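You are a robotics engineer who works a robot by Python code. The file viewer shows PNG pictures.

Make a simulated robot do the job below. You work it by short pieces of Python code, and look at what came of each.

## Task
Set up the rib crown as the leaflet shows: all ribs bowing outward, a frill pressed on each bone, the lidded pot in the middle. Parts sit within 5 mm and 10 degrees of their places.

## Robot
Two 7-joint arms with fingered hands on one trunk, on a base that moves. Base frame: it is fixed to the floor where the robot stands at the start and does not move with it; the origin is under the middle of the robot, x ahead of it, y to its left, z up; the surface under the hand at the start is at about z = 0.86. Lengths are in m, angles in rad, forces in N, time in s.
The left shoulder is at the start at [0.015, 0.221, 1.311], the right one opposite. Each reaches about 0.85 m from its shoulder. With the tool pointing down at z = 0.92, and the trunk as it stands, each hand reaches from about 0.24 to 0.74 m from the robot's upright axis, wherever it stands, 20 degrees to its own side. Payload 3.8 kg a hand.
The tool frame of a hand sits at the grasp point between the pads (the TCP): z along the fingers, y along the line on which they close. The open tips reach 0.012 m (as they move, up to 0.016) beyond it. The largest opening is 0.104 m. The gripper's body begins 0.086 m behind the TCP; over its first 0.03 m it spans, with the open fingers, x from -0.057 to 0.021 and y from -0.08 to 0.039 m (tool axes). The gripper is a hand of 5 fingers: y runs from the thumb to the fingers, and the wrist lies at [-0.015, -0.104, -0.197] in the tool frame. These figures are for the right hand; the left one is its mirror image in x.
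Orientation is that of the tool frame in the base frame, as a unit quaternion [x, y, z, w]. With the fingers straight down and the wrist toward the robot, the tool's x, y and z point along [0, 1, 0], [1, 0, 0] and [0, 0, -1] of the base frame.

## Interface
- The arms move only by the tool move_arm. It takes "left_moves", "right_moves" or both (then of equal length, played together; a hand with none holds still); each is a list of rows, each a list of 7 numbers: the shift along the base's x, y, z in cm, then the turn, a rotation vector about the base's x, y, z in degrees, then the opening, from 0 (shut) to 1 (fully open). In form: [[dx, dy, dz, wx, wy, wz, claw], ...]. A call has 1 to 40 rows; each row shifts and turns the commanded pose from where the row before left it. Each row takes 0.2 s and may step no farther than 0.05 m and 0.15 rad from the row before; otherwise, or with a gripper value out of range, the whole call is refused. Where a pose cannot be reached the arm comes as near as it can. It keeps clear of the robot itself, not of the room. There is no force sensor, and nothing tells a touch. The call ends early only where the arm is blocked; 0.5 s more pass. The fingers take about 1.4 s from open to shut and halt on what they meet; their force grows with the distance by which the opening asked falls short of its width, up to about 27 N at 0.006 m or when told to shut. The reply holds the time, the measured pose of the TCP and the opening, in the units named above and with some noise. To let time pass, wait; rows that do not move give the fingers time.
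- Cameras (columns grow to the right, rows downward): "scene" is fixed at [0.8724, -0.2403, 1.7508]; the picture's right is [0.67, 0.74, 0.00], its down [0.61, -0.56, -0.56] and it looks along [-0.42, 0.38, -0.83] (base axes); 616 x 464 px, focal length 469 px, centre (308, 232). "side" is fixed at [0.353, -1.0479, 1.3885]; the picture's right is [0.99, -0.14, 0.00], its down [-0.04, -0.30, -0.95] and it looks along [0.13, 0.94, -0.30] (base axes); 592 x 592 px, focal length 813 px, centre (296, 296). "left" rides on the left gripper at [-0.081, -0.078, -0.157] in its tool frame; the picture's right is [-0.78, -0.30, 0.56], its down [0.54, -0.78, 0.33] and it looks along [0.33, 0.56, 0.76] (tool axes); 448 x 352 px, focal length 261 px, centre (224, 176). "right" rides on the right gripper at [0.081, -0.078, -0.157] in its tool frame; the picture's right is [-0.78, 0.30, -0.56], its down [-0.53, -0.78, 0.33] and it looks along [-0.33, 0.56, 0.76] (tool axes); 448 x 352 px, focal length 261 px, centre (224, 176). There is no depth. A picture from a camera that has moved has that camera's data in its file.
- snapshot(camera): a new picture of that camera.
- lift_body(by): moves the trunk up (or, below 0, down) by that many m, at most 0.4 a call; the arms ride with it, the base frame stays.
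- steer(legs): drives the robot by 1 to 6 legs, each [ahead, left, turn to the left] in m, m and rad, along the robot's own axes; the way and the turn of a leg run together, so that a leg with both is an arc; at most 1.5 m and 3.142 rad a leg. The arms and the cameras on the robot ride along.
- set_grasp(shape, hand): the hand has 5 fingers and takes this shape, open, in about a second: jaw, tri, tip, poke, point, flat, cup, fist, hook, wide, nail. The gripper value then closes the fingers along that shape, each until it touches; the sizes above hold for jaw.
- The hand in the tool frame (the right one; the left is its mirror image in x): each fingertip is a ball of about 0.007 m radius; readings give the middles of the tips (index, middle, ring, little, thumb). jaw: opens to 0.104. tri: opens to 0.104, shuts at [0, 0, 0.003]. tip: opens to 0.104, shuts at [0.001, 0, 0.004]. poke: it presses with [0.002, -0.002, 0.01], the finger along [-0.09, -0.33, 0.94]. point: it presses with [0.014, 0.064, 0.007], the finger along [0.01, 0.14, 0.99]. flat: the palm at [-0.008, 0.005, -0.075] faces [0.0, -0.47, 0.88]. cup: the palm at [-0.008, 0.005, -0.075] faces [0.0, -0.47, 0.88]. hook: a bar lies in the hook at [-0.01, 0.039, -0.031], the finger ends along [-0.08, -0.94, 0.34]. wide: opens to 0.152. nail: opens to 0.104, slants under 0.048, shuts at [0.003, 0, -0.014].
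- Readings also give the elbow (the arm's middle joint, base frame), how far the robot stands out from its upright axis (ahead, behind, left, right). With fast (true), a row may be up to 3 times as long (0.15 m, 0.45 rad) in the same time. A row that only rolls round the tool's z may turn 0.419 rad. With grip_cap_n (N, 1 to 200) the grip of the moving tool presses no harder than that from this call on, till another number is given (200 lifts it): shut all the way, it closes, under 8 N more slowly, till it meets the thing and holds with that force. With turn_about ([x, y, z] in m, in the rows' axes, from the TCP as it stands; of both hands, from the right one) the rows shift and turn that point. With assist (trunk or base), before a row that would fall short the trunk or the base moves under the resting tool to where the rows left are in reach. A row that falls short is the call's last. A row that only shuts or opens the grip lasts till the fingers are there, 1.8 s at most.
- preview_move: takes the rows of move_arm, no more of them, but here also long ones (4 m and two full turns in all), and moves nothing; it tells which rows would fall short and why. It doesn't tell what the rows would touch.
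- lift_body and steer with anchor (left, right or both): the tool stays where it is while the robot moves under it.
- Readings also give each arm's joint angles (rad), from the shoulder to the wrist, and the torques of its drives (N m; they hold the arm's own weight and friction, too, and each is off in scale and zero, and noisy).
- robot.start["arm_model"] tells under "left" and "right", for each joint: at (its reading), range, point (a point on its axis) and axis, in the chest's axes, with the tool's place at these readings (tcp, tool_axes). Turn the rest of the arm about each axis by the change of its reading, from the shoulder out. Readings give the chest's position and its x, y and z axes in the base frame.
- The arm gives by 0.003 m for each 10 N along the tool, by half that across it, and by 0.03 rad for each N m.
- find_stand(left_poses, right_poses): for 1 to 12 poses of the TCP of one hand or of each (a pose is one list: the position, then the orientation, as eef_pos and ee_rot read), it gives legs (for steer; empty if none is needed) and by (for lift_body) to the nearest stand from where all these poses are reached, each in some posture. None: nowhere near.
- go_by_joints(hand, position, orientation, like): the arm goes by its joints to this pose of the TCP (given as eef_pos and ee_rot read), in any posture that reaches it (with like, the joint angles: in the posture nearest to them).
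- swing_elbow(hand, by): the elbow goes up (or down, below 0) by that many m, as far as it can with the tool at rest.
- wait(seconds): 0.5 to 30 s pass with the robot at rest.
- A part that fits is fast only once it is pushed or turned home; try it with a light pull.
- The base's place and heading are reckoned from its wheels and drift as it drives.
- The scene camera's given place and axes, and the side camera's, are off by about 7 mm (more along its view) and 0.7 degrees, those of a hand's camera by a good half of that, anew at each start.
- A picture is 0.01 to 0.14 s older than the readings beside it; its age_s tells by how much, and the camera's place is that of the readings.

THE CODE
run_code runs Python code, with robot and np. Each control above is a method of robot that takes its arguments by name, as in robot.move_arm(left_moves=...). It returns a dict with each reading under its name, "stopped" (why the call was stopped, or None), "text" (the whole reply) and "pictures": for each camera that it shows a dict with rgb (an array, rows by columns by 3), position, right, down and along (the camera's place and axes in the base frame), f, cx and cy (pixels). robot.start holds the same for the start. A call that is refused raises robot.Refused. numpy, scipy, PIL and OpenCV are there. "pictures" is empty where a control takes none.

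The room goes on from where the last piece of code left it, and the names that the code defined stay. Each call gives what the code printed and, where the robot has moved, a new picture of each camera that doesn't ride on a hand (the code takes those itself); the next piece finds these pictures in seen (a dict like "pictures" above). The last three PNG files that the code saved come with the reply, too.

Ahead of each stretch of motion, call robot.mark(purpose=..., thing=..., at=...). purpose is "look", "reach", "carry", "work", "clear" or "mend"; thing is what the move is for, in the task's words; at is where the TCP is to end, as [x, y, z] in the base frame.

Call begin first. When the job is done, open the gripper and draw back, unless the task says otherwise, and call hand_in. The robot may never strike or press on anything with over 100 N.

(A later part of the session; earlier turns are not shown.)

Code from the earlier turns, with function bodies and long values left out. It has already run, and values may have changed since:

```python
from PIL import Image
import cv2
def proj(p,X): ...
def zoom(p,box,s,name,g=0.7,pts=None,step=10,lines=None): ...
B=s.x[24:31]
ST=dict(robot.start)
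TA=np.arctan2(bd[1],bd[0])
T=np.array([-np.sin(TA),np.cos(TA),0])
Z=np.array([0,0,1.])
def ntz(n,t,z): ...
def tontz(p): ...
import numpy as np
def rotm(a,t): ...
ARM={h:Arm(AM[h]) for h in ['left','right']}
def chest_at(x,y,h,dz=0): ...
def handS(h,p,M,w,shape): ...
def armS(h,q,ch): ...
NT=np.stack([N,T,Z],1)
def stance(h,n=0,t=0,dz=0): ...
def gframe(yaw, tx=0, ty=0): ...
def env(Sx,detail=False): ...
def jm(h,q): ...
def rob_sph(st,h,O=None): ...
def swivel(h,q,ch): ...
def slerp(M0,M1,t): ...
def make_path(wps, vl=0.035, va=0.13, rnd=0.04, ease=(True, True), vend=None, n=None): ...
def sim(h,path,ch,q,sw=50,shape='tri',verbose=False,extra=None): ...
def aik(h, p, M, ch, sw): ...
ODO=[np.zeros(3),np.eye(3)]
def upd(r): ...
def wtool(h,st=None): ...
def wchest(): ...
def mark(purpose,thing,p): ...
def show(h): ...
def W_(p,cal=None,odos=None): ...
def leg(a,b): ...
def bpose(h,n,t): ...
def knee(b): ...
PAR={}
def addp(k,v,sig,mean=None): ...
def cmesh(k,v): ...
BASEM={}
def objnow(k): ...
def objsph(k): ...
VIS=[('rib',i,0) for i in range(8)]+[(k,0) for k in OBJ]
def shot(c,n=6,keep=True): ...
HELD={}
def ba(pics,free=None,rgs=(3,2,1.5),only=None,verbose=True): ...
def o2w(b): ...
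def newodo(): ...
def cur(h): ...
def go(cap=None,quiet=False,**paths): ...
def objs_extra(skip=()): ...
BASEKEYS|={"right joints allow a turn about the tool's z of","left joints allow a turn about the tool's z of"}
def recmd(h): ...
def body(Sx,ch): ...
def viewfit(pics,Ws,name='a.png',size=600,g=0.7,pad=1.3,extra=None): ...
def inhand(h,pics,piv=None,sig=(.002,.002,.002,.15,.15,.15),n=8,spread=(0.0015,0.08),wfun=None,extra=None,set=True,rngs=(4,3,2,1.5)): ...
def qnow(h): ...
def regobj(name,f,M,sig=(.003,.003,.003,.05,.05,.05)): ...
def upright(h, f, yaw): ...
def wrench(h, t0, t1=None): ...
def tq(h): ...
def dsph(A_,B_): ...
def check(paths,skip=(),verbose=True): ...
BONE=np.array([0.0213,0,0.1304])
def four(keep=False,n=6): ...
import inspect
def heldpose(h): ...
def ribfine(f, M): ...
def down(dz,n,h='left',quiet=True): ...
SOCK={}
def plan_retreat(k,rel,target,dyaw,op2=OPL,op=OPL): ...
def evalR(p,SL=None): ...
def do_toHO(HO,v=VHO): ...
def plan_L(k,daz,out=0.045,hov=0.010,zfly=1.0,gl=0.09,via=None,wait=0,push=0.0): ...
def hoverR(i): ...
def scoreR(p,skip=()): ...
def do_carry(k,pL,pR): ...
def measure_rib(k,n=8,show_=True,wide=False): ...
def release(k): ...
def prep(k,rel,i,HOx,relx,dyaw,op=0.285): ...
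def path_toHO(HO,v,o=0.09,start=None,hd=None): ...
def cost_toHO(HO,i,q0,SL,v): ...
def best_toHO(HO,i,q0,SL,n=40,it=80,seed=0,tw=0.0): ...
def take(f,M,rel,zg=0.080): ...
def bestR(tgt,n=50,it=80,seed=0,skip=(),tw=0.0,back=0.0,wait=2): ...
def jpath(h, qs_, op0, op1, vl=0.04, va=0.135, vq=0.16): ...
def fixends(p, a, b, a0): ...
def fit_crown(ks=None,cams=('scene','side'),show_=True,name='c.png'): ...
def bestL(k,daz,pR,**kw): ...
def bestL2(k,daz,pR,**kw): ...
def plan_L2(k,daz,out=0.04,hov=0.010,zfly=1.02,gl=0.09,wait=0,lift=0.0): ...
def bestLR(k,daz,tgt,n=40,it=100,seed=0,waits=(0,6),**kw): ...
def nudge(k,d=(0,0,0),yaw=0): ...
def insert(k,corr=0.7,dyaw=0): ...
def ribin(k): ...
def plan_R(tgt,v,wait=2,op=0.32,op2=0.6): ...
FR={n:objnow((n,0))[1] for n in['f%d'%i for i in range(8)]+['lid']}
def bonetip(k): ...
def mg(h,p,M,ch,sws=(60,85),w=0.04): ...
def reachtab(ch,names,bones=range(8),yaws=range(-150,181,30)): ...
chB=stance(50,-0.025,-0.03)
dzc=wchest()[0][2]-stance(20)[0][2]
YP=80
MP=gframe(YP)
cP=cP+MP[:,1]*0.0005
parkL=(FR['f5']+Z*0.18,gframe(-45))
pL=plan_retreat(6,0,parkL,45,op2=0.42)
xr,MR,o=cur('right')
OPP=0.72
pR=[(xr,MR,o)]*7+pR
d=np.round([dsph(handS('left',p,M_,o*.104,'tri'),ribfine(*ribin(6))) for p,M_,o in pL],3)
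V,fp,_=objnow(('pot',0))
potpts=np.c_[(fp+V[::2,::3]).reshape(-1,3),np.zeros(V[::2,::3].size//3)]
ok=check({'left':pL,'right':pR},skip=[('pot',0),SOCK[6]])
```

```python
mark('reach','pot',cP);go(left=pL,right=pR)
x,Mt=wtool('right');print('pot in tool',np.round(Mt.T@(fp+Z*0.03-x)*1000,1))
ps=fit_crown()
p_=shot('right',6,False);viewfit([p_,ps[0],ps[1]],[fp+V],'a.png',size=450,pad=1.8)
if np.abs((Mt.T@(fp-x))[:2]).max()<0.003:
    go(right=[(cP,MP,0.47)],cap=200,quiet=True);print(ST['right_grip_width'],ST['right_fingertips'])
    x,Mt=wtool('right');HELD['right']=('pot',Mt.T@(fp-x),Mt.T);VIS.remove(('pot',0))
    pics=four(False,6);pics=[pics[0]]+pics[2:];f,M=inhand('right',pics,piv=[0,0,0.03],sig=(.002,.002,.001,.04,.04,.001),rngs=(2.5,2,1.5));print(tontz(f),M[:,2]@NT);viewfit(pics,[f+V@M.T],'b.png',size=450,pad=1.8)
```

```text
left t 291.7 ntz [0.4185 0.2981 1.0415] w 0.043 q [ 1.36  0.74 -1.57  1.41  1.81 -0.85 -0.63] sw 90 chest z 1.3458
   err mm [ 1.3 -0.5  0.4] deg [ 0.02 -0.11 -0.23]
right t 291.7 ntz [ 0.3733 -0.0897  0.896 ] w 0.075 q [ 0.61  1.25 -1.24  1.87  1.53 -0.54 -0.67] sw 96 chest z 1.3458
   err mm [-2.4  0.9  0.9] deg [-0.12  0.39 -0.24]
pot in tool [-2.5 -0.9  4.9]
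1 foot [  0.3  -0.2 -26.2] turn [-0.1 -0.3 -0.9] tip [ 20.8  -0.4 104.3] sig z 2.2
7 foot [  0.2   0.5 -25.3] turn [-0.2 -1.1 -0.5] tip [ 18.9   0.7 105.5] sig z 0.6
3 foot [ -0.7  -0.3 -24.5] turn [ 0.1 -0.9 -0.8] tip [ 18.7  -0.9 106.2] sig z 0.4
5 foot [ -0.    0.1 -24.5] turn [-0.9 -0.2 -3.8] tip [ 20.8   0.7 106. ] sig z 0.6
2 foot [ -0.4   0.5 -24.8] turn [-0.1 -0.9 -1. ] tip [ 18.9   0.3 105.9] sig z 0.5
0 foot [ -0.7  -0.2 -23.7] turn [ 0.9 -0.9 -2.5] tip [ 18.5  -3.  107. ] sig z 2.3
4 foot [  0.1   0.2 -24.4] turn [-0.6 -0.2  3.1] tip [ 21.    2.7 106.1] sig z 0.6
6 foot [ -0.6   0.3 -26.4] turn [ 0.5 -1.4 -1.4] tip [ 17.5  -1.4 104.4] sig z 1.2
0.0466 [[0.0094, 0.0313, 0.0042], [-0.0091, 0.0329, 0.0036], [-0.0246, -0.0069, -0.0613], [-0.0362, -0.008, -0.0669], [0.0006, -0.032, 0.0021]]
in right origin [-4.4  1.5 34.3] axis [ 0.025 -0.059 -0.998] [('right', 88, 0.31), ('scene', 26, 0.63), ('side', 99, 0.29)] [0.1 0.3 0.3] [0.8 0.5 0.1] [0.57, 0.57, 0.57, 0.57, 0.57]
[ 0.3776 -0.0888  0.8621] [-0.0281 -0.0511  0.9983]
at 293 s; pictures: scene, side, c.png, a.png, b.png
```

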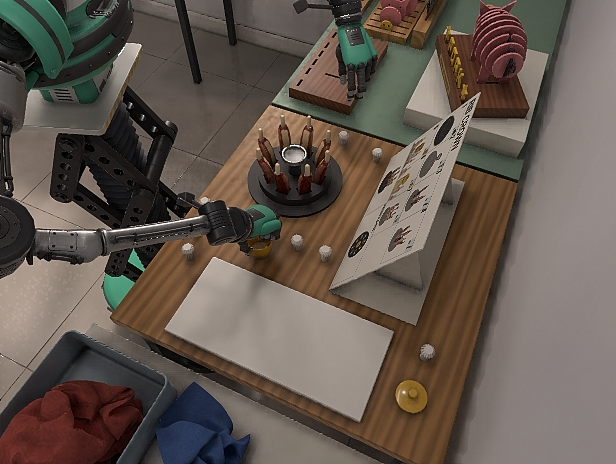

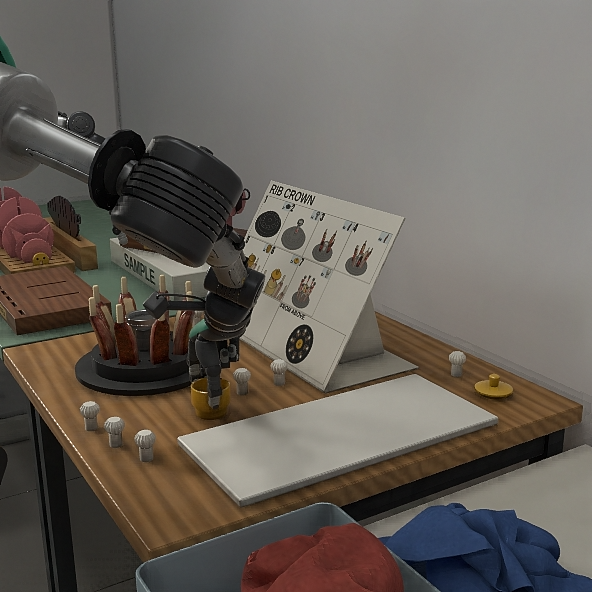

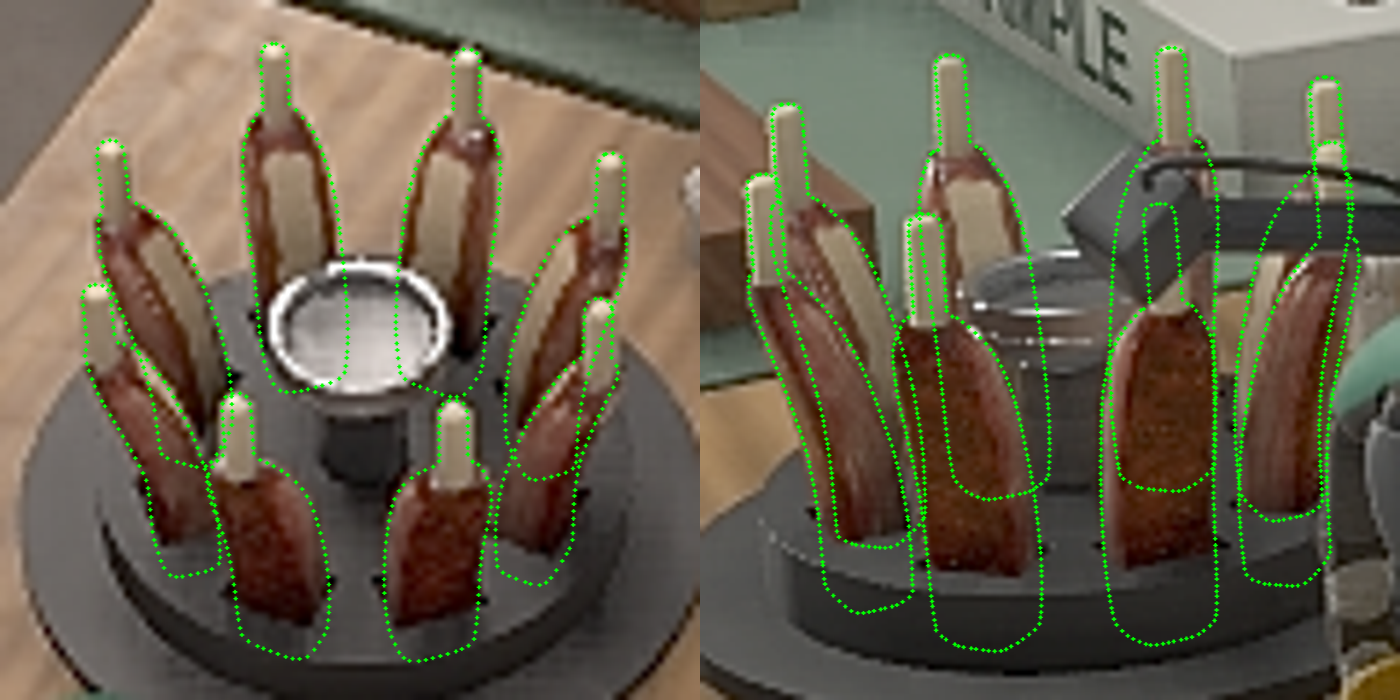

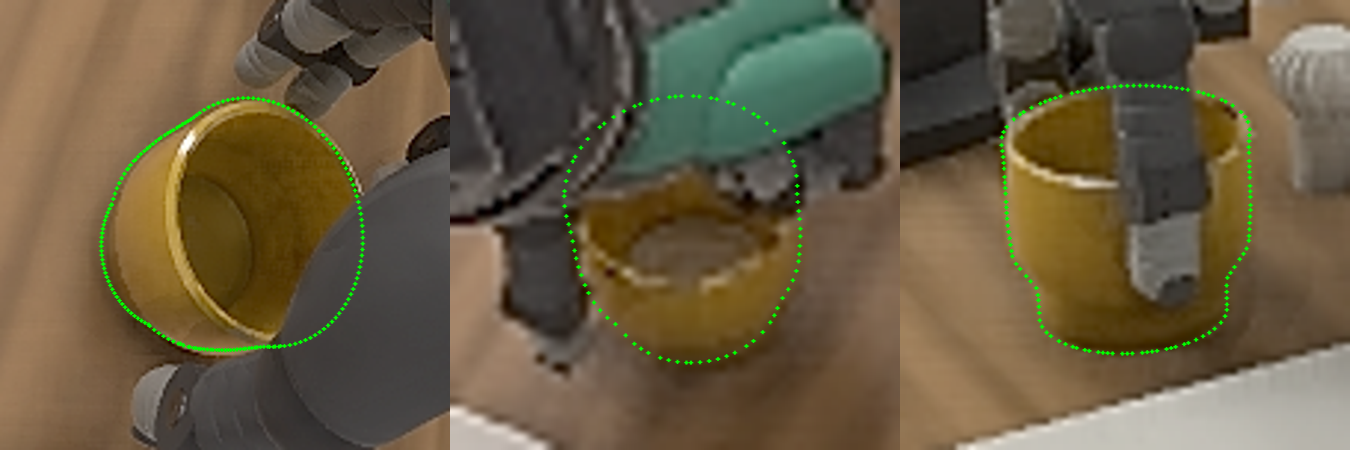

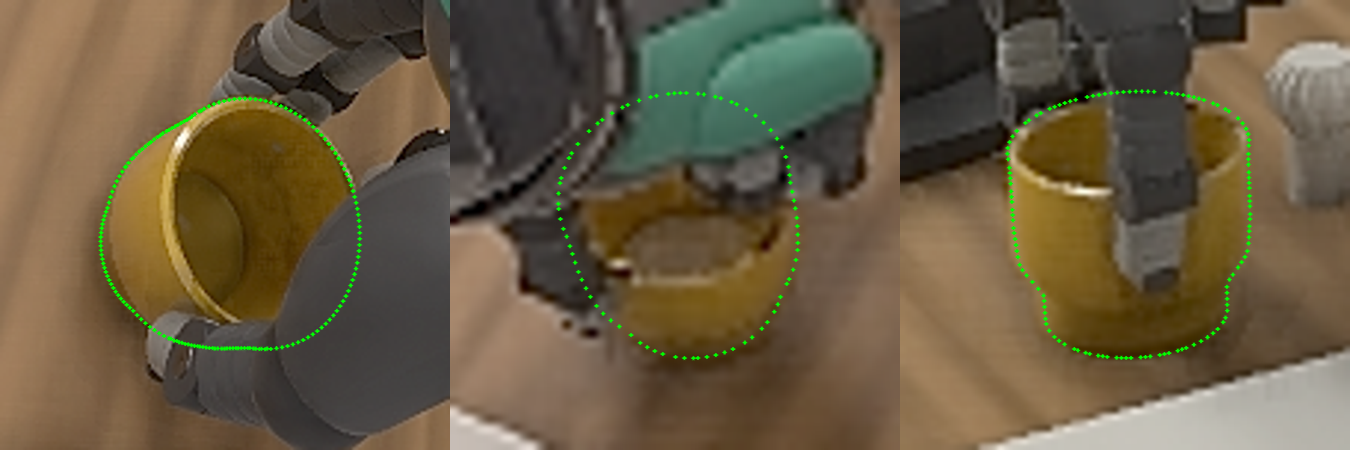

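```python
x,M_,o=cur('right');mark('carry','pot',np.r_[B[:2],0.985])
go(right=make_path([(x,M_,o),(x+Z*0.05,M_,o)],vl=0.025),quiet=True);print(ST['right_grip_width'],ST['right_fingertips'])
pics=four(False,6);pics=[pics[0]]+pics[2:];f,M=inhand('right',pics,piv=[0,0,0.03],sig=(.002,.002,.002,.04,.04,.001),rngs=(2.5,2,1.5));print(tontz(f),M[:,2]@NT);viewfit(pics,[f+V@M.T],'b.png',size=450,pad=1.8)
k=('stand',3);obs,sg=ba(pics,free=[k],only=[k],rgs=(2,1.5,1.2));Vs,fst,Mst=objnow(k);print(tontz(fst),Mst[:,2]@NT,tontz(fst+Mst[:,2]*0.082),sg[k]);viewfit(pics,[fst+Vs@Mst.T],'a.png',size=450,pad=1.3)
```

```text
0.0498 [[0.0094, 0.0313, 0.0042], [-0.0091, 0.0329, 0.0036], [-0.0244, -0.0048, -0.0626], [-0.0357, -0.007, -0.0689], [0.0004, -0.0341, 0.0032]]
in right origin [-1.5 -0.3 35.1] axis [-0.057 -0.002 -0.998] [('right', 98, 0.23), ('scene', 29, 0.28), ('side', 107, 0.17)] [0.1 0.3 0.2] [0.6 0.5 0.1] [0.68, 0.68, 0.68, 0.68, 0.67]
[ 0.376  -0.0893  0.9105] [ 0.0609 -0.0098  0.9981]
right 294.5 62 med 0.32 | scene 294.5 43 med 0.31 | side 294.5 20 med 0.28 | 
[0.3579 0.1264 0.873 ] [-0.0045  0.0857  0.9963] [0.3575 0.1334 0.9547] [0.0007 0.001  0.0004 0.0112 0.0107 0.044 ]
at 295 s; pictures: scene, side, b.png, a.png
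```

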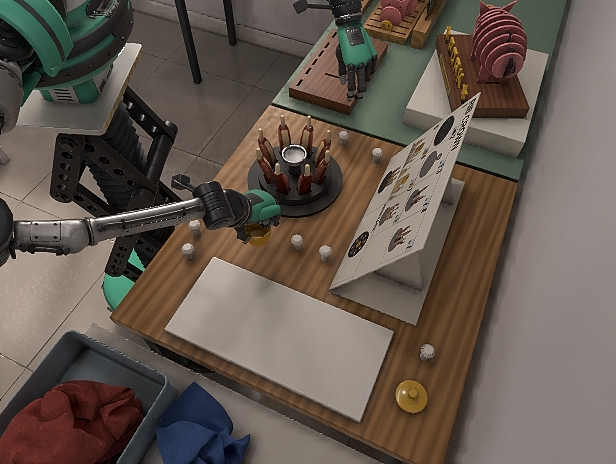

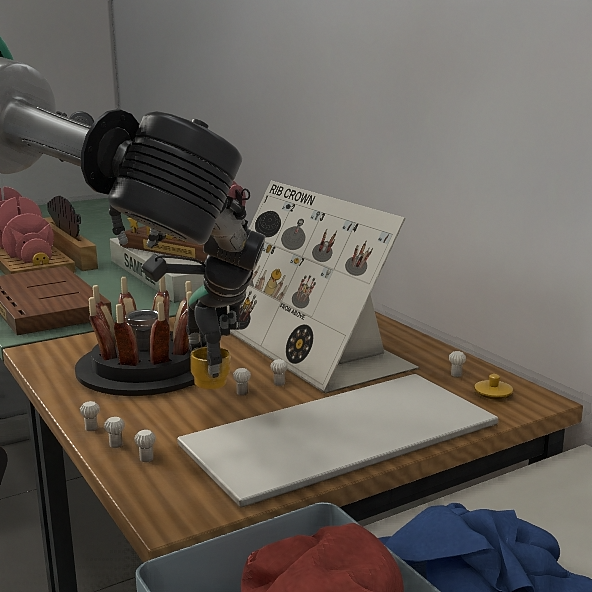

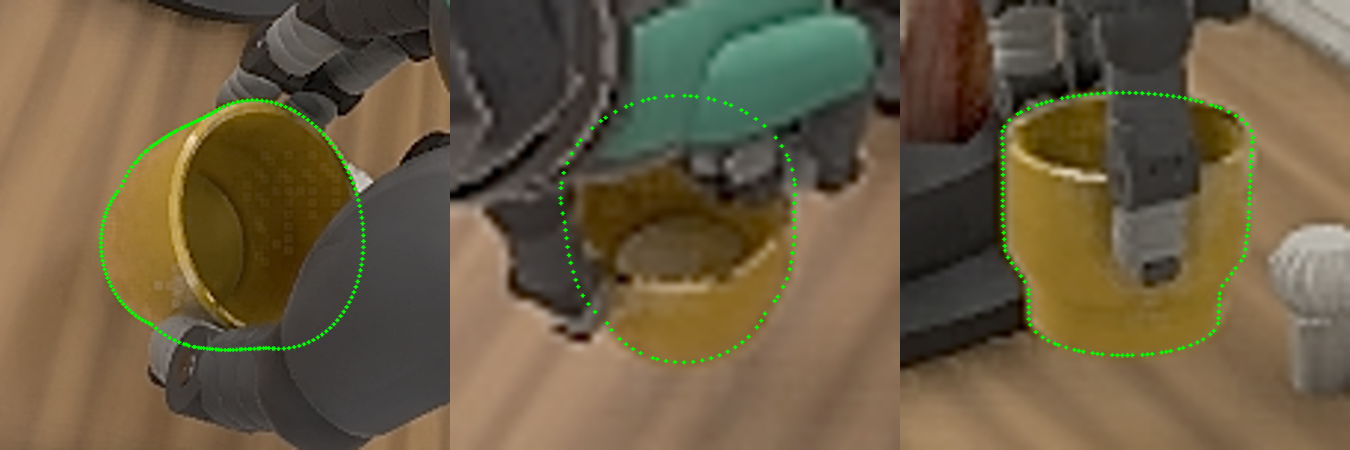

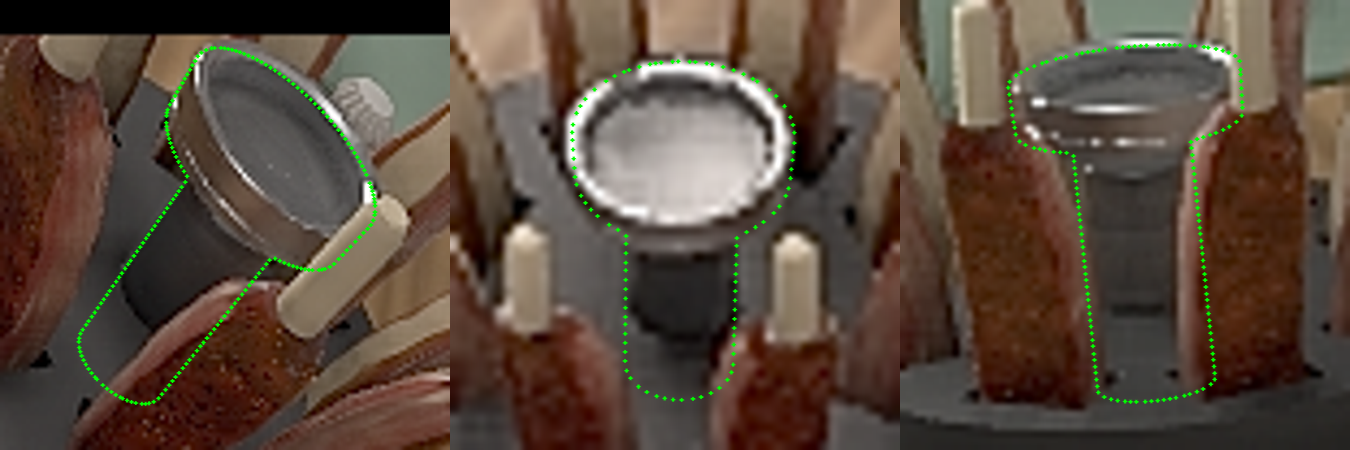

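```python
def ringpts(c,r,n=90): a=np.linspace(0,2*np.pi,n,endpoint=False);return c+np.c_[r*np.cos(a),r*np.sin(a),0*a]
def viewpts(pics,pts,name,size=500,pad=1.5,g=0.7):
    ims=[]
    for p in pics:
        q=W_(p);u=proj(q,pts);c=(u.min(0)+u.max(0))/2;r=int(max((u.max(0)-u.min(0)).max()/2*pad,14));box=(int(c[0])-r,int(c[1])-r,int(c[0])+r,int(c[1])+r)
        ims.append(cv2.resize(zoom(q,box,size/(2*r),None,g,pts=pts,step=0),(size,size)))
    Image.fromarray(np.hstack(ims)).save(name)
cup=np.r_[B[:2],0.9562]
viewpts(pics,np.vstack([ringpts(cup,0.0285),ringpts(cup,0.024),ringpts(np.r_[B[:2],B[2]],0.0148,40)]),'a.png',550,1.2)
```

```text
at 295 s; pictures: a.png
```

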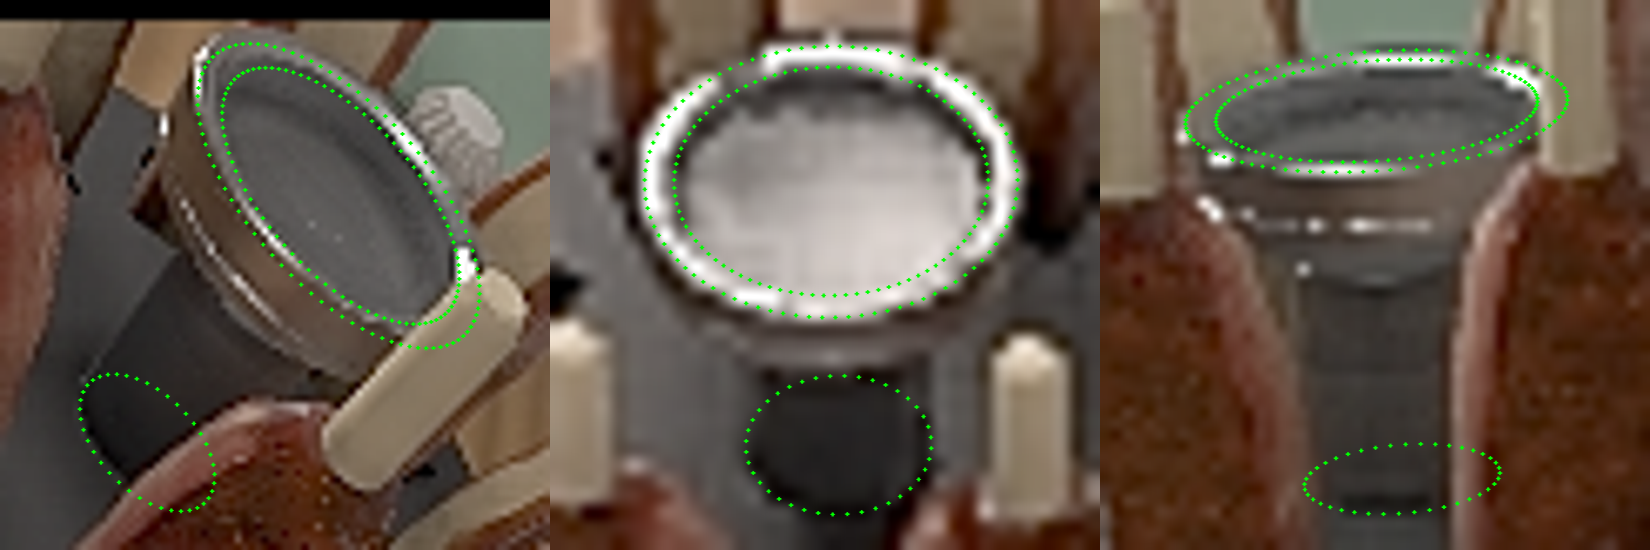

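```python
k=('stand',3);BASEM[k]=np.eye(3);addp(k,np.r_[B[:2],0.8742,0,0,0],(.0005,.0005,.0005,.01,.01,.01))
print(ST['t'],HELD['right'][0],ST['right_grip_width'])
x,M_,o=cur('right')
W=[(x,M_,o)]+[(*upright('right',p,YP),o) for p in(np.r_[heldpose('right')[0][:2],1.0]+T*0.01,np.r_[B[:2],1.035]-T*0.12,np.r_[B[:2],1.035]-T*0.01,np.r_[B[:2],1.0],np.r_[B[:2],0.9645])]
pR=make_path(W,vl=0.035,rnd=0.025)
ok=check({'right':pR});print(ok)
if ok:
    go(right=pR);print(ST['right_grip_width'],ST['right_fingertips'])
    Vp=cmesh('pot',PAR[('shape','pot')]);ex=np.vstack([objsph(j) for j in SOCK.values()])
    pics=four(False,8);f,M=inhand('right',pics,piv=[0,0,0.03],sig=(.002,.002,.002,.04,.04,.001),rngs=(2.5,2,1.5),extra=ex);print('foot rel cup',np.round((f-cup)@NT*1000,1),M[:,2]@NT)
    viewfit(pics,[f+Vp@M.T],'a.png',size=500,pad=1.6,extra=ringpts(cup,0.0285))
```

```text
294.5 pot 0.0498
right 14 {'parts': (0.015, 13), 'jm': (0.296, 5)} [ 0.88  0.72 -1.22  1.91  0.95 -0.97  0.06] 68
  held clear [ 0.041  0.08   0.064  0.019  0.025 -0.002 -0.037]
  !! held
  hands apart min 0.096 at 10
False
at 295 s; pictures: scene, side
```

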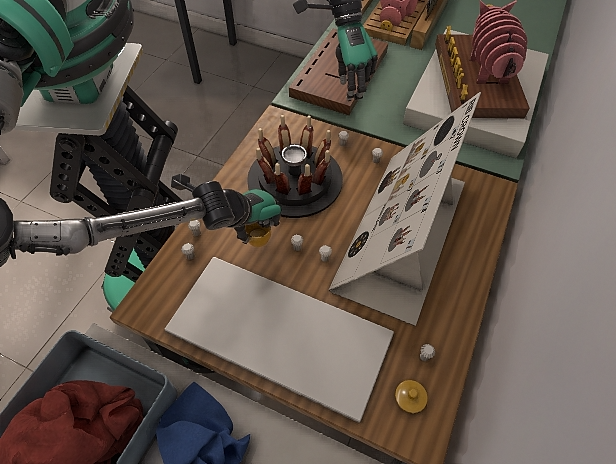

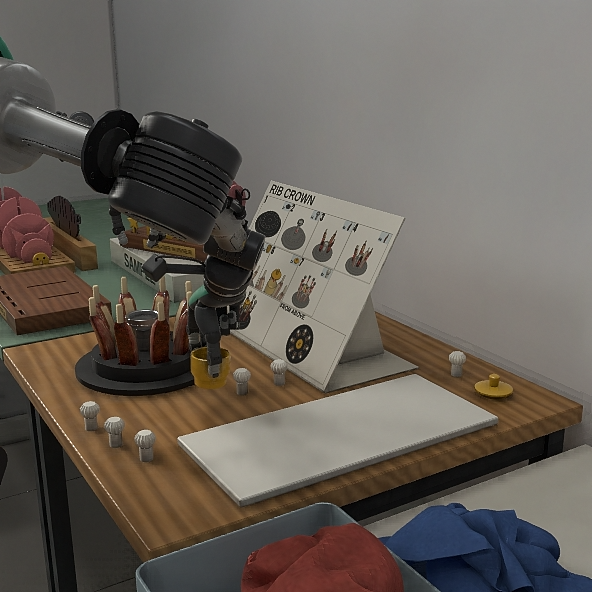

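```python
ok=check({'right':pR},skip=[('stand',3)]);print(ok)
if ok:
    mark('carry','pot',pR[-1][0]);go(right=pR);print(ST['right_grip_width'],ST['right_fingertips'])
    Vp=cmesh('pot',PAR[('shape','pot')]);ex=np.vstack([objsph(j) for j in SOCK.values()])
    pics=four(False,8);f,M=inhand('right',pics,piv=[0,0,0.03],sig=(.002,.002,.002,.04,.04,.001),rngs=(2.5,2,1.5),extra=ex);print('foot rel cup',np.round((f-cup)@NT*1000,1),M[:,2]@NT)
    viewfit(pics,[f+Vp@M.T],'a.png',size=500,pad=1.6,extra=ringpts(cup,0.0285))
```

```text
right 14 {'parts': (0.036, 13), 'jm': (0.296, 5)} [ 0.88  0.72 -1.22  1.91  0.95 -0.97  0.06] 68
  held clear [0.041 0.08  0.064 0.019 0.025 0.051 0.04 ]
  hands apart min 0.096 at 10
True
right t 297.8 ntz [0.3529 0.1322 1.0001] w 0.0495 q [ 0.87  0.7  -1.21  1.91  0.95 -0.98  0.07] sw 67 chest z 1.3473
   err mm [-2.   2.   0.6] deg [-0.15  0.24 -0.36]
0.0495 [[0.0094, 0.0313, 0.0042], [-0.0091, 0.0329, 0.0036], [-0.0244, -0.0048, -0.0626], [-0.0368, -0.0063, -0.068], [0.0004, -0.0341, 0.0032]]
in right origin [-3.5 -0.1 35.7] axis [-0.03   0.029 -0.999] [('right', 93, 0.22), ('left', 68, 0.23), ('scene', 32, 0.24), ('side', 74, 0.31)] [0.1 0.1 0.2] [0.5 0.4 0.1] [0.66, 0.66, 0.66, 0.66, 0.55]
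foot rel cup [-0.   1.7  8.5] [-0.0174  0.0381  0.9991]
at 298 s; pictures: scene, side, a.png
```

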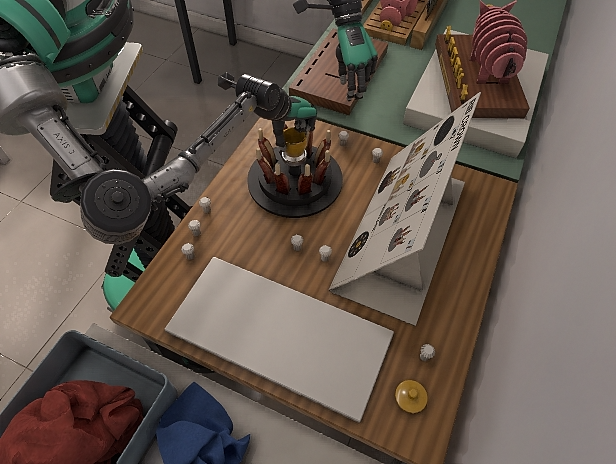

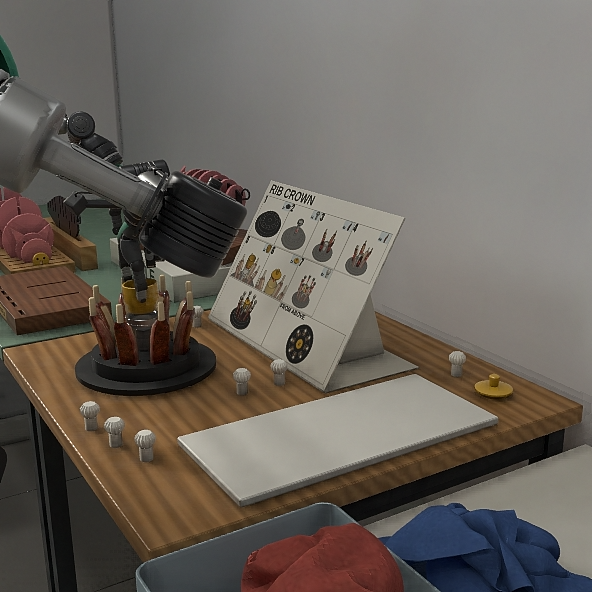

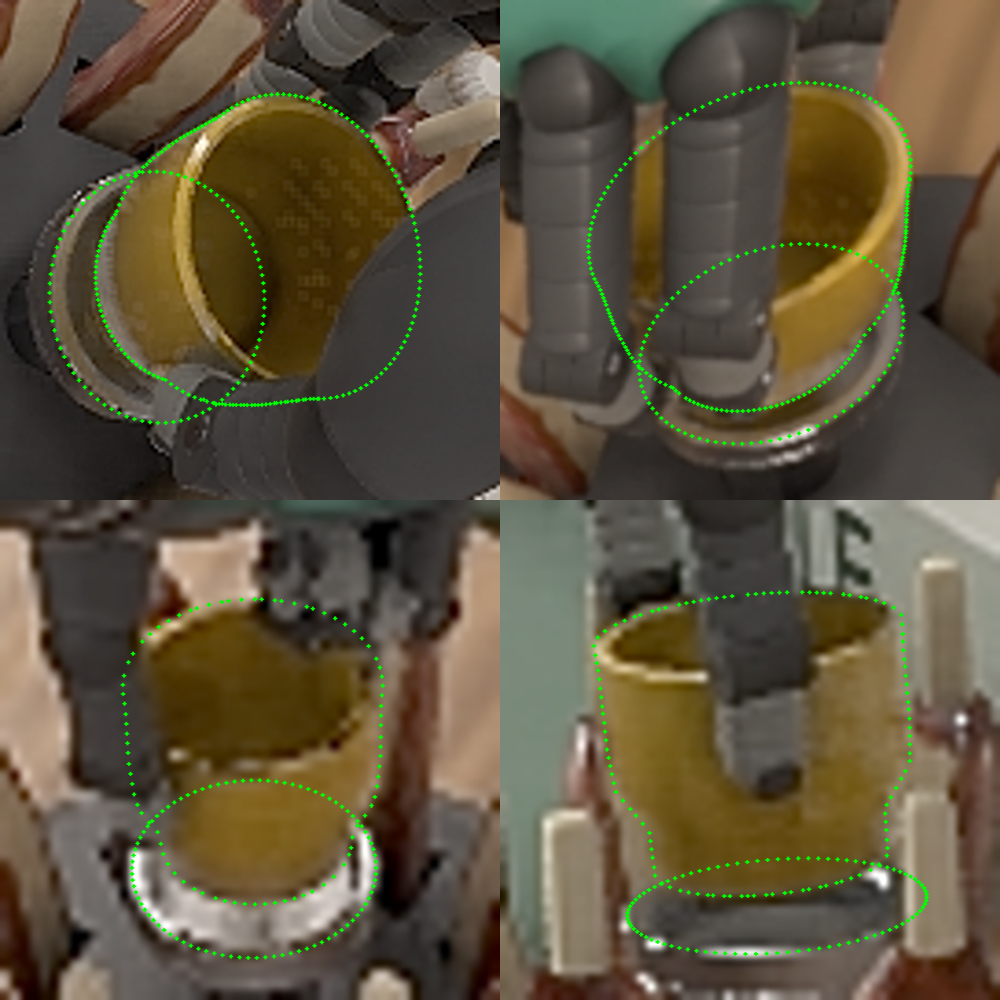

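```python
def relcup(): f,M=heldpose('right');return np.round((f-cup)@NT*1000,1)
recmd('right');x,M_,o=cur('right');pt,Mt=upright('right',cup+Z*0.002,YP)
go(right=[(x+(pt-x)*np.array([a,a,b]),slerp(M_,Mt,a),o) for a,b in((0.6,0.3),(1,0.7),(1,1))],quiet=True);e=relcup();print(e)
t0=tq('right');x,M_,o=cur('right');sh=-(NT[:,:2]@e[:2])/1000*0.6;d=e[2]/1000+0.006
go(right=[(x+sh-Z*d*b,M_,o) for b in(0.2,0.6,1)],quiet=True);w=wrench('right',t0);print(relcup(),w)
if w[0][2]>-4:
    down(0.006,2,'right');print(relcup(),wrench('right',t0))
pics=four(False,8);f,M=inhand('right',pics,piv=[0,0,0.03],sig=(.002,.002,.002,.04,.04,.001),rngs=(2.5,2,1.5),extra=ex,wfun=lambda p,v:(v[:,2]>0.011)*1.0);print('foot rel cup',relcup(),M[:,2]@NT)
viewfit(pics,[f+Vp@M.T],'a.png',size=500,pad=1.6,extra=ringpts(cup,0.0285))
```

```text
[ 1.9 -0.   1.3]
[-0.5 -0.7 -5. ] (array([0.7, 0.6, 1.7]), array([-0.45,  0.24,  0.08]))
[ 0.3 -0.6 -9.2] (array([-1. , -0.6, -3.4]), array([ 0.14, -0.22, -0.18]))
in right origin [-2.   0.5 35.5] axis [-0.051 -0.006 -0.999] [('right', 62, 0.14), ('left', 55, 0.15), ('scene', 16, 0.12), ('side', 30, 0.32)] [0.1 0.1 0.2] [0.9 0.6 0.1] [0.56, 0.55, 0.55, 0.55, 0.54]
foot rel cup [-1.2  0.2 -9.1] [ 0.0135 -0.0372  0.9992]
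at 301 s; pictures: scene, side, a.png
```

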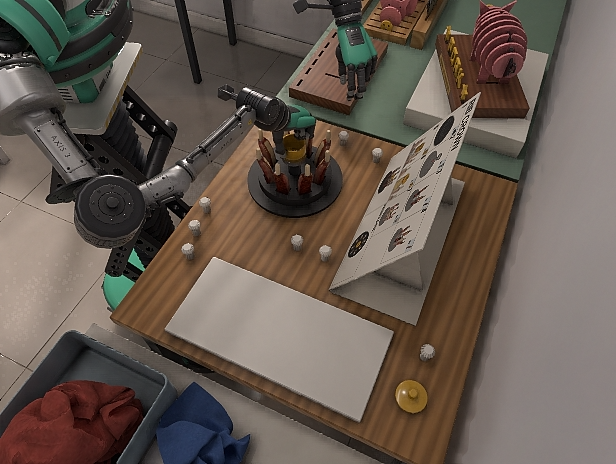

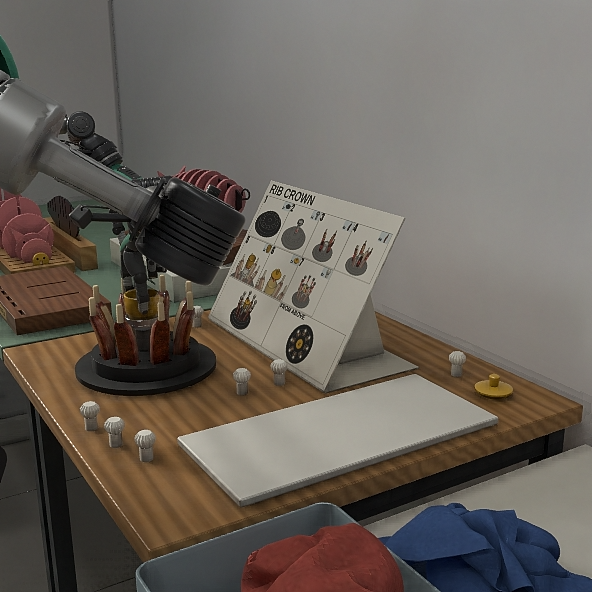

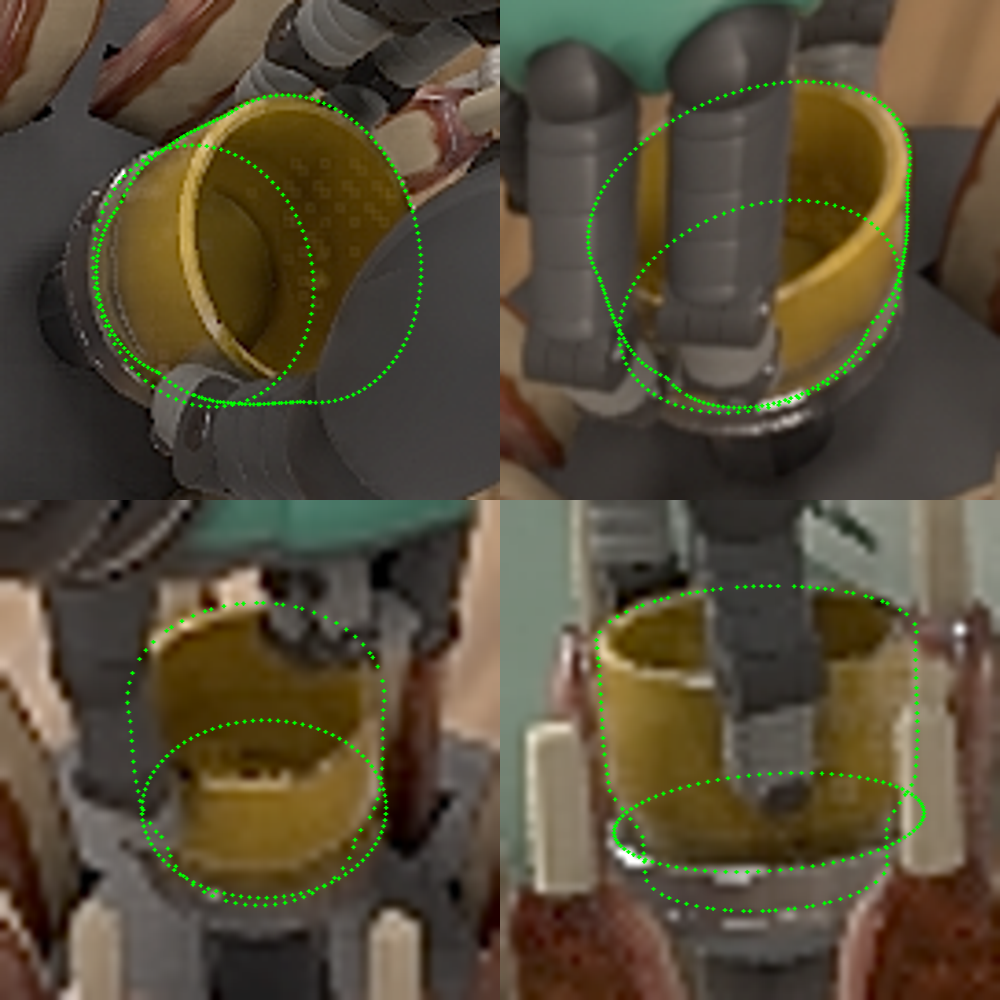

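```python
x,M_,o=cur('right');mark('clear','pot',x);go(right=[(x+Z*0.001,M_,0.70)],quiet=True);HELD.pop('right')
kp=regobj('pot',np.r_[B[:2],0.947],np.eye(3),sig=(.001,.001,.002,.02,.02,.001));VIS.append(kp)
x,M_,o=cur('right');anc=(ntz(0.61,-0.25,1.0),gframe(15))
pR=make_path([(x,M_,o),(x+Z*0.05,M_,o),(x+Z*0.075-T*0.05,slerp(M_,anc[1],0.1),0.6),(ntz(0.45,-0.10,1.06),slerp(M_,anc[1],0.6),0.4),(*anc,0.33)],vl=0.04,va=0.14,rnd=0.025)
ok=check({'right':pR},skip=[kp,('stand',3)]);print(ok)
if ok:
    mark('reach','lid',anc[0]);go(right=pR)
    ps=[shot(c,8,False) for c in('left','scene','side')];obs,sg=ba(ps,free=[kp],only=[kp],rgs=(2.5,2,1.5));_,fpot,Mpot=objnow(kp);print('pot rel cup',np.round((fpot-cup)@NT*1000,1),Mpot[:,2]@NT,sg[kp])
    viewfit(ps,[fpot+Vp@Mpot.T],'a.png',size=450,pad=1.6)
bA=o2w(np.array(ST['robot x, y, heading']));bB=bpose(60,-0.019,-0.035);print(bA,tontz(np.r_[bA[:2],0]),np.degrees(bA[2]-TA),leg(bA,bB))
lg=leg(bA,bB);SL0=rob_sph(ST,'left',ODO);q=qnow('right');ex_=objs_extra()
for s in np.linspace(0,1,9):
    th=lg[2]*s;Vm=np.eye(2)*s if th==0 else np.array([[np.sin(th),-(1-np.cos(th))],[1-np.cos(th),np.sin(th)]])/lg[2]
    b=np.r_[bA[:2]+rotm(Z,bA[2])[:2,:2]@Vm@lg[:2],bA[2]+th];S_=SL0.copy();S_[:,:3]=(SL0[:,:3]-np.r_[bA[:2],0])@rotm(Z,th).T+np.r_[b[:2],0]
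    ch=chest_at(*b,dzc);q,e=ARM['right'].ik(*anc,ch,q)
    print('%.2f knee %.3f left env %.3f parts %.3f | right'%(s,0.172-knee(b),env(S_),ex_(S_,0)['parts']),np.round(q,2),'%.3f'%env(armS('right',q,ch)))
```

```text
right 17 {'parts': (0.027, 0), 'jm': (0.338, 5)} [ 0.77  1.23 -0.98  1.43  1.14 -0.74  0.35] 88
  hands apart min 0.092 at 1
True
right t 305.5 ntz [ 0.6117 -0.251   1.    ] w 0.0352 q [ 0.78  1.23 -0.99  1.42  1.16 -0.74  0.33] sw 88 chest z 1.3473
   err mm [ 1.7 -1.   0. ] deg [0.09 0.08 0.15]
left 305.5 127 med 0.44 | scene 305.5 44 med 0.63 | side 305.5 53 med 0.24 | 
pot rel cup [  0.4   1.2 -11.4] [-0.0015 -0.0135  0.9999] [0.0004 0.0003 0.0002 0.0114 0.0118 0.001 ]
[-0.0478 -0.0182  0.7471] [-0.0511  0.0018  0.    ] 19.98393493154198 [0.0009941717085739596, -0.049809947774026864, 0.6984120891368824]
0.00 knee 0.059 left env 0.091 parts 0.081 | right [ 0.79  1.24 -0.98  1.44  1.14 -0.74  0.35] 0.229
0.12 knee 0.051 left env 0.075 parts 0.104 | right [ 0.7   1.4  -0.99  1.54  1.16 -0.67  0.46] 0.231
0.25 knee 0.044 left env 0.085 parts 0.125 | right [ 0.61  1.57 -1.02  1.62  1.17 -0.56  0.58] 0.234
0.38 knee 0.038 left env 0.100 parts 0.152 | right [ 0.55  1.73 -1.08  1.7   1.16 -0.44  0.73] 0.237
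0.50 knee 0.033 left env 0.100 parts 0.179 | right [ 0.52  1.87 -1.19  1.77  1.08 -0.33  0.91] 0.241
0.62 knee 0.029 left env 0.100 parts 0.210 | right [ 0.57  1.98 -1.35  1.83  0.92 -0.25  1.13] 0.235
0.75 knee 0.025 left env 0.100 parts 0.243 | right [ 0.69  2.08 -1.54  1.88  0.76 -0.21  1.29] 0.231
0.88 knee 0.023 left env 0.100 parts 0.278 | right [ 0.82  2.19 -1.72  1.92  0.66 -0.19  1.37] 0.229
1.00 knee 0.022 left env 0.100 parts 0.310 | right [ 0.92  2.3  -1.86  1.95  0.59 -0.17  1.4 ] 0.228
at 306 s; pictures: scene, side, a.png
```

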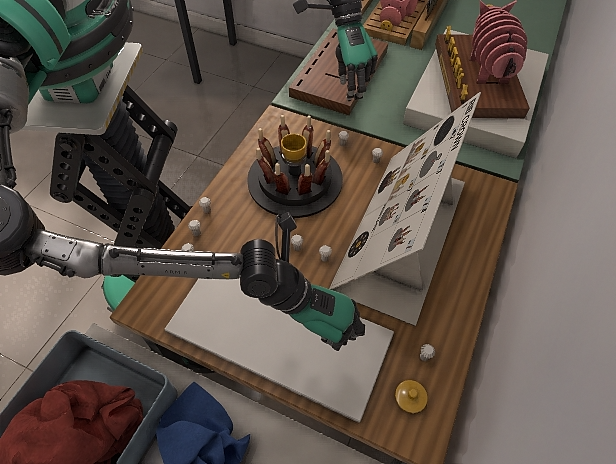

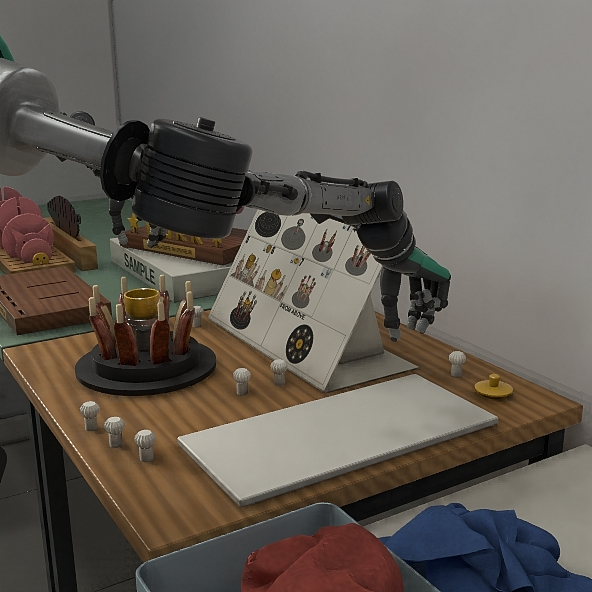

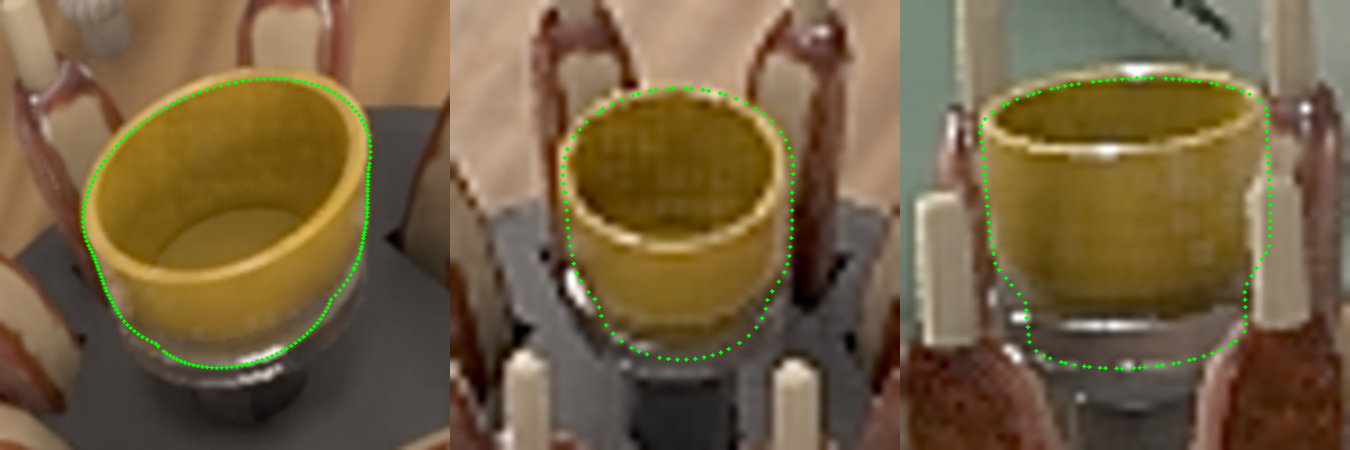

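```python
addp(kp,np.r_[B[:2],0.9472,0,0,0],(.001,.001,.001,.02,.02,.001))
def arc(bA,bB,n=17):
    lg=leg(bA,bB);out=[]
    for s in np.linspace(0,1,n):
        th=lg[2]*s;Vm=np.eye(2)*s if abs(th)<1e-9 else np.array([[np.sin(th),-(1-np.cos(th))],[1-np.cos(th),np.sin(th)]])/lg[2]
        out.append(np.r_[bA[:2]+rotm(Z,bA[2])[:2,:2]@Vm@lg[:2],bA[2]+th])
    return out
chB=chest_at(*bB,dzc);ex_=objs_extra([kp,('lid',0),('stand',3)])
def lid_trip(y0,y1,v=(0.60,-0.22,1.03,0.44,-0.02,1.07)):
    g=FR['lid']+Z*0.024;M0=gframe(y0);M1=gframe(y1)
    a=make_path([(*anc,0.33),(g+Z*0.06,M0,0.3),(g,M0,0.3)],rnd=0.03)
    b=make_path([(g,M0,0.1),(g+Z*0.05,M0,0.1),(ntz(*v[:3]),gframe(y0+(y1-y0)*0.35),0.1),(ntz(*v[3:]),gframe(y0+(y1-y0)*0.8),0.1),(np.r_[B[:2],1.06],M1,0.1),(np.r_[B[:2],1.015],M1,0.1)],vl=0.04,va=0.14,rnd=0.03)
    return a,b
for sw in(88,65,50,35):
    q=qnow('right') if sw==88 else aik('right',*anc,wchest(),sw)[0];el0=ARM['right'].fk(q,wchest())[2][3]
    for b in arc(bA,bB): q,e=ARM['right'].ik(*anc,chest_at(*b,dzc),q)
    print('sw',sw,'elbow z %.3f'%el0[2],np.round(q,2),round(swivel('right',q,chB)))
    for y0,y1 in((10,125),(10,150)):
        a,b=lid_trip(y0,y1);qs,w=sim('right',a,chB,q,None,extra=ex_);print('   ',w,np.round(qs[-1],2));qs,w=sim('right',b,chB,qs[-1],None,extra=ex_);print('   ',y1,w,np.round(qs[-1],2),round(swivel('right',qs[-1],chB)))
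```

```text
sw 88 elbow z 1.273 [ 0.94  2.31 -1.87  1.95  0.64 -0.18  1.34] 137
    {'table': (0.015, 9), 'jm': (0.296, 0), '-err': (-0.0, 9), '-dq': (-0.497, 8)} [-0.5   1.46 -0.46  0.85 -0.43  0.2   2.6 ]
    125 {'table': (0.028, 0), 'jm': (0.091, 18), '-err': (-0.0, 21), '-dq': (-0.757, 1)} [-0.6   2.37 -0.16  2.19  0.57  0.28  0.84] 149
    {'table': (0.015, 9), 'jm': (0.296, 0), '-err': (-0.0, 9), '-dq': (-0.497, 8)} [-0.5   1.46 -0.46  0.85 -0.43  0.2   2.6 ]
    150 {'table': (0.028, 0), 'jm': (0.03, 20), '-err': (-0.0, 23), '-dq': (-0.755, 1)} [-0.71  2.49 -0.08  2.03  0.3   0.58  0.83] 155
sw 65 elbow z 1.206 [-1.12  0.47  1.13  1.95  1.   -0.88  0.21] 76
    {'table': (0.015, 9), 'jm': (0.048, 0), '-err': (-0.0, 9), '-dq': (-0.196, 5)} [-0.45  0.99  0.53  0.85  1.24 -0.59 -0.11]
    125 {'table': (0.028, 0), 'jm': (0.03, 7), '-err': (-0.0, 21), '-dq': (-0.207, 18)} [-0.95  1.58  0.53  2.19  1.76 -0.67 -0.74] 100
    {'table': (0.015, 9), 'jm': (0.048, 0), '-err': (-0.0, 9), '-dq': (-0.196, 5)} [-0.45  0.99  0.53  0.85  1.24 -0.59 -0.11]
    150 {'table': (0.028, 0), 'jm': (0.03, 10), '-err': (-0.0, 23), '-dq': (-0.229, 20)} [-1.05  1.79  0.62  2.03  2.17 -0.82 -1.34] 108
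sw 50 elbow z 1.168 [-0.88  0.37  1.17  1.95  0.92 -1.05  0.06] 61
    {'table': (0.015, 9), 'jm': (0.288, 0), '-err': (-0.0, 9), '-dq': (-0.195, 5)} [-0.31  0.87  0.72  0.85  1.01 -0.71 -0.2 ]
    125 {'table': (0.028, 0), 'jm': (0.186, 15), '-err': (-0.0, 21), '-dq': (-0.227, 18)} [-0.31  1.5  -0.09  2.19  1.7  -0.74 -0.72] 96
    {'table': (0.015, 9), 'jm': (0.288, 0), '-err': (-0.0, 9), '-dq': (-0.195, 5)} [-0.31  0.87  0.72  0.85  1.01 -0.71 -0.2 ]
    150 {'table': (0.028, 0), 'jm': (0.227, 11), '-err': (-0.0, 23), '-dq': (-0.484, 20)} [-0.82  1.92  0.31  2.03  2.35 -0.72 -1.46] 118
sw 35 elbow z 1.138 [-0.66  0.29  1.23  1.95  0.81 -1.21 -0.09] 45
    {'table': (0.015, 9), 'jm': (0.513, 0), '-err': (-0.0, 9), '-dq': (-0.195, 5)} [-0.17  0.78  0.88  0.85  0.81 -0.8  -0.3 ]
    125 {'table': (0.028, 0), 'jm': (0.186, 15), '-err': (-0.0, 21), '-dq': (-0.208, 18)} [-0.27  0.91  0.13  2.19  1.36 -1.27 -0.75] 59
    {'table': (0.015, 9), 'jm': (0.513, 0), '-err': (-0.0, 9), '-dq': (-0.195, 5)} [-0.17  0.78  0.88  0.85  0.81 -0.8  -0.3 ]
    150 {'table': (0.028, 0), 'jm': (0.318, 17), '-err': (-0.0, 23), '-dq': (-0.31, 20)} [-0.    1.05 -0.14  2.03  1.62 -1.38 -1.14] 66
at 306 s; pictures: none, as the robot has not moved
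```

```python
mark('reach','lid',anc[0])
r=upd(robot.swing_elbow(hand='right',by=-0.125));show('right');print({k:v for k,v in r.items() if k not in BASEKEYS})
q=qnow('right')
for b in arc(bA,bB): q,e=ARM['right'].ik(*anc,chest_at(*b,dzc),q)
print('predicted',np.round(q,2))
if jm('right',q)>0.15 and q[1]<1.2:
    r=upd(robot.steer(legs=[leg(bA,bB)],anchor='right'));print({k:v for k,v in r.items() if k not in BASEKEYS},r['stopped']);newodo()
    for h in ARM: recmd(h);show(h)
    b=o2w(np.array(ST['robot x, y, heading']));print(tontz(np.r_[b[:2],0]),np.degrees(b[2]-TA))
```

```text
right t 307.4 ntz [ 0.612  -0.2518  0.999 ] w 0.0344 q [ 0.32  0.76 -0.01  1.43  0.74 -1.12 -0.  ] sw 44 chest z 1.3447
{}
predicted [-0.79  0.33  1.19  1.95  0.87 -1.12 -0.  ]
{} None
left t 313.7 ntz [0.1469 0.4945 1.0414] w 0.043 q [ 1.36  0.74 -1.57  1.41  1.81 -0.85 -0.63] sw 90 chest z 1.3458
right t 313.7 ntz [ 0.6116 -0.2464  1.0003] w 0.0344 q [-0.79  0.33  1.2   1.95  0.87 -1.12 -0.01] sw 54 chest z 1.3458
[-0.016  -0.0337  0.    ] 60.49205104729118
at 314 s; pictures: scene, side
```

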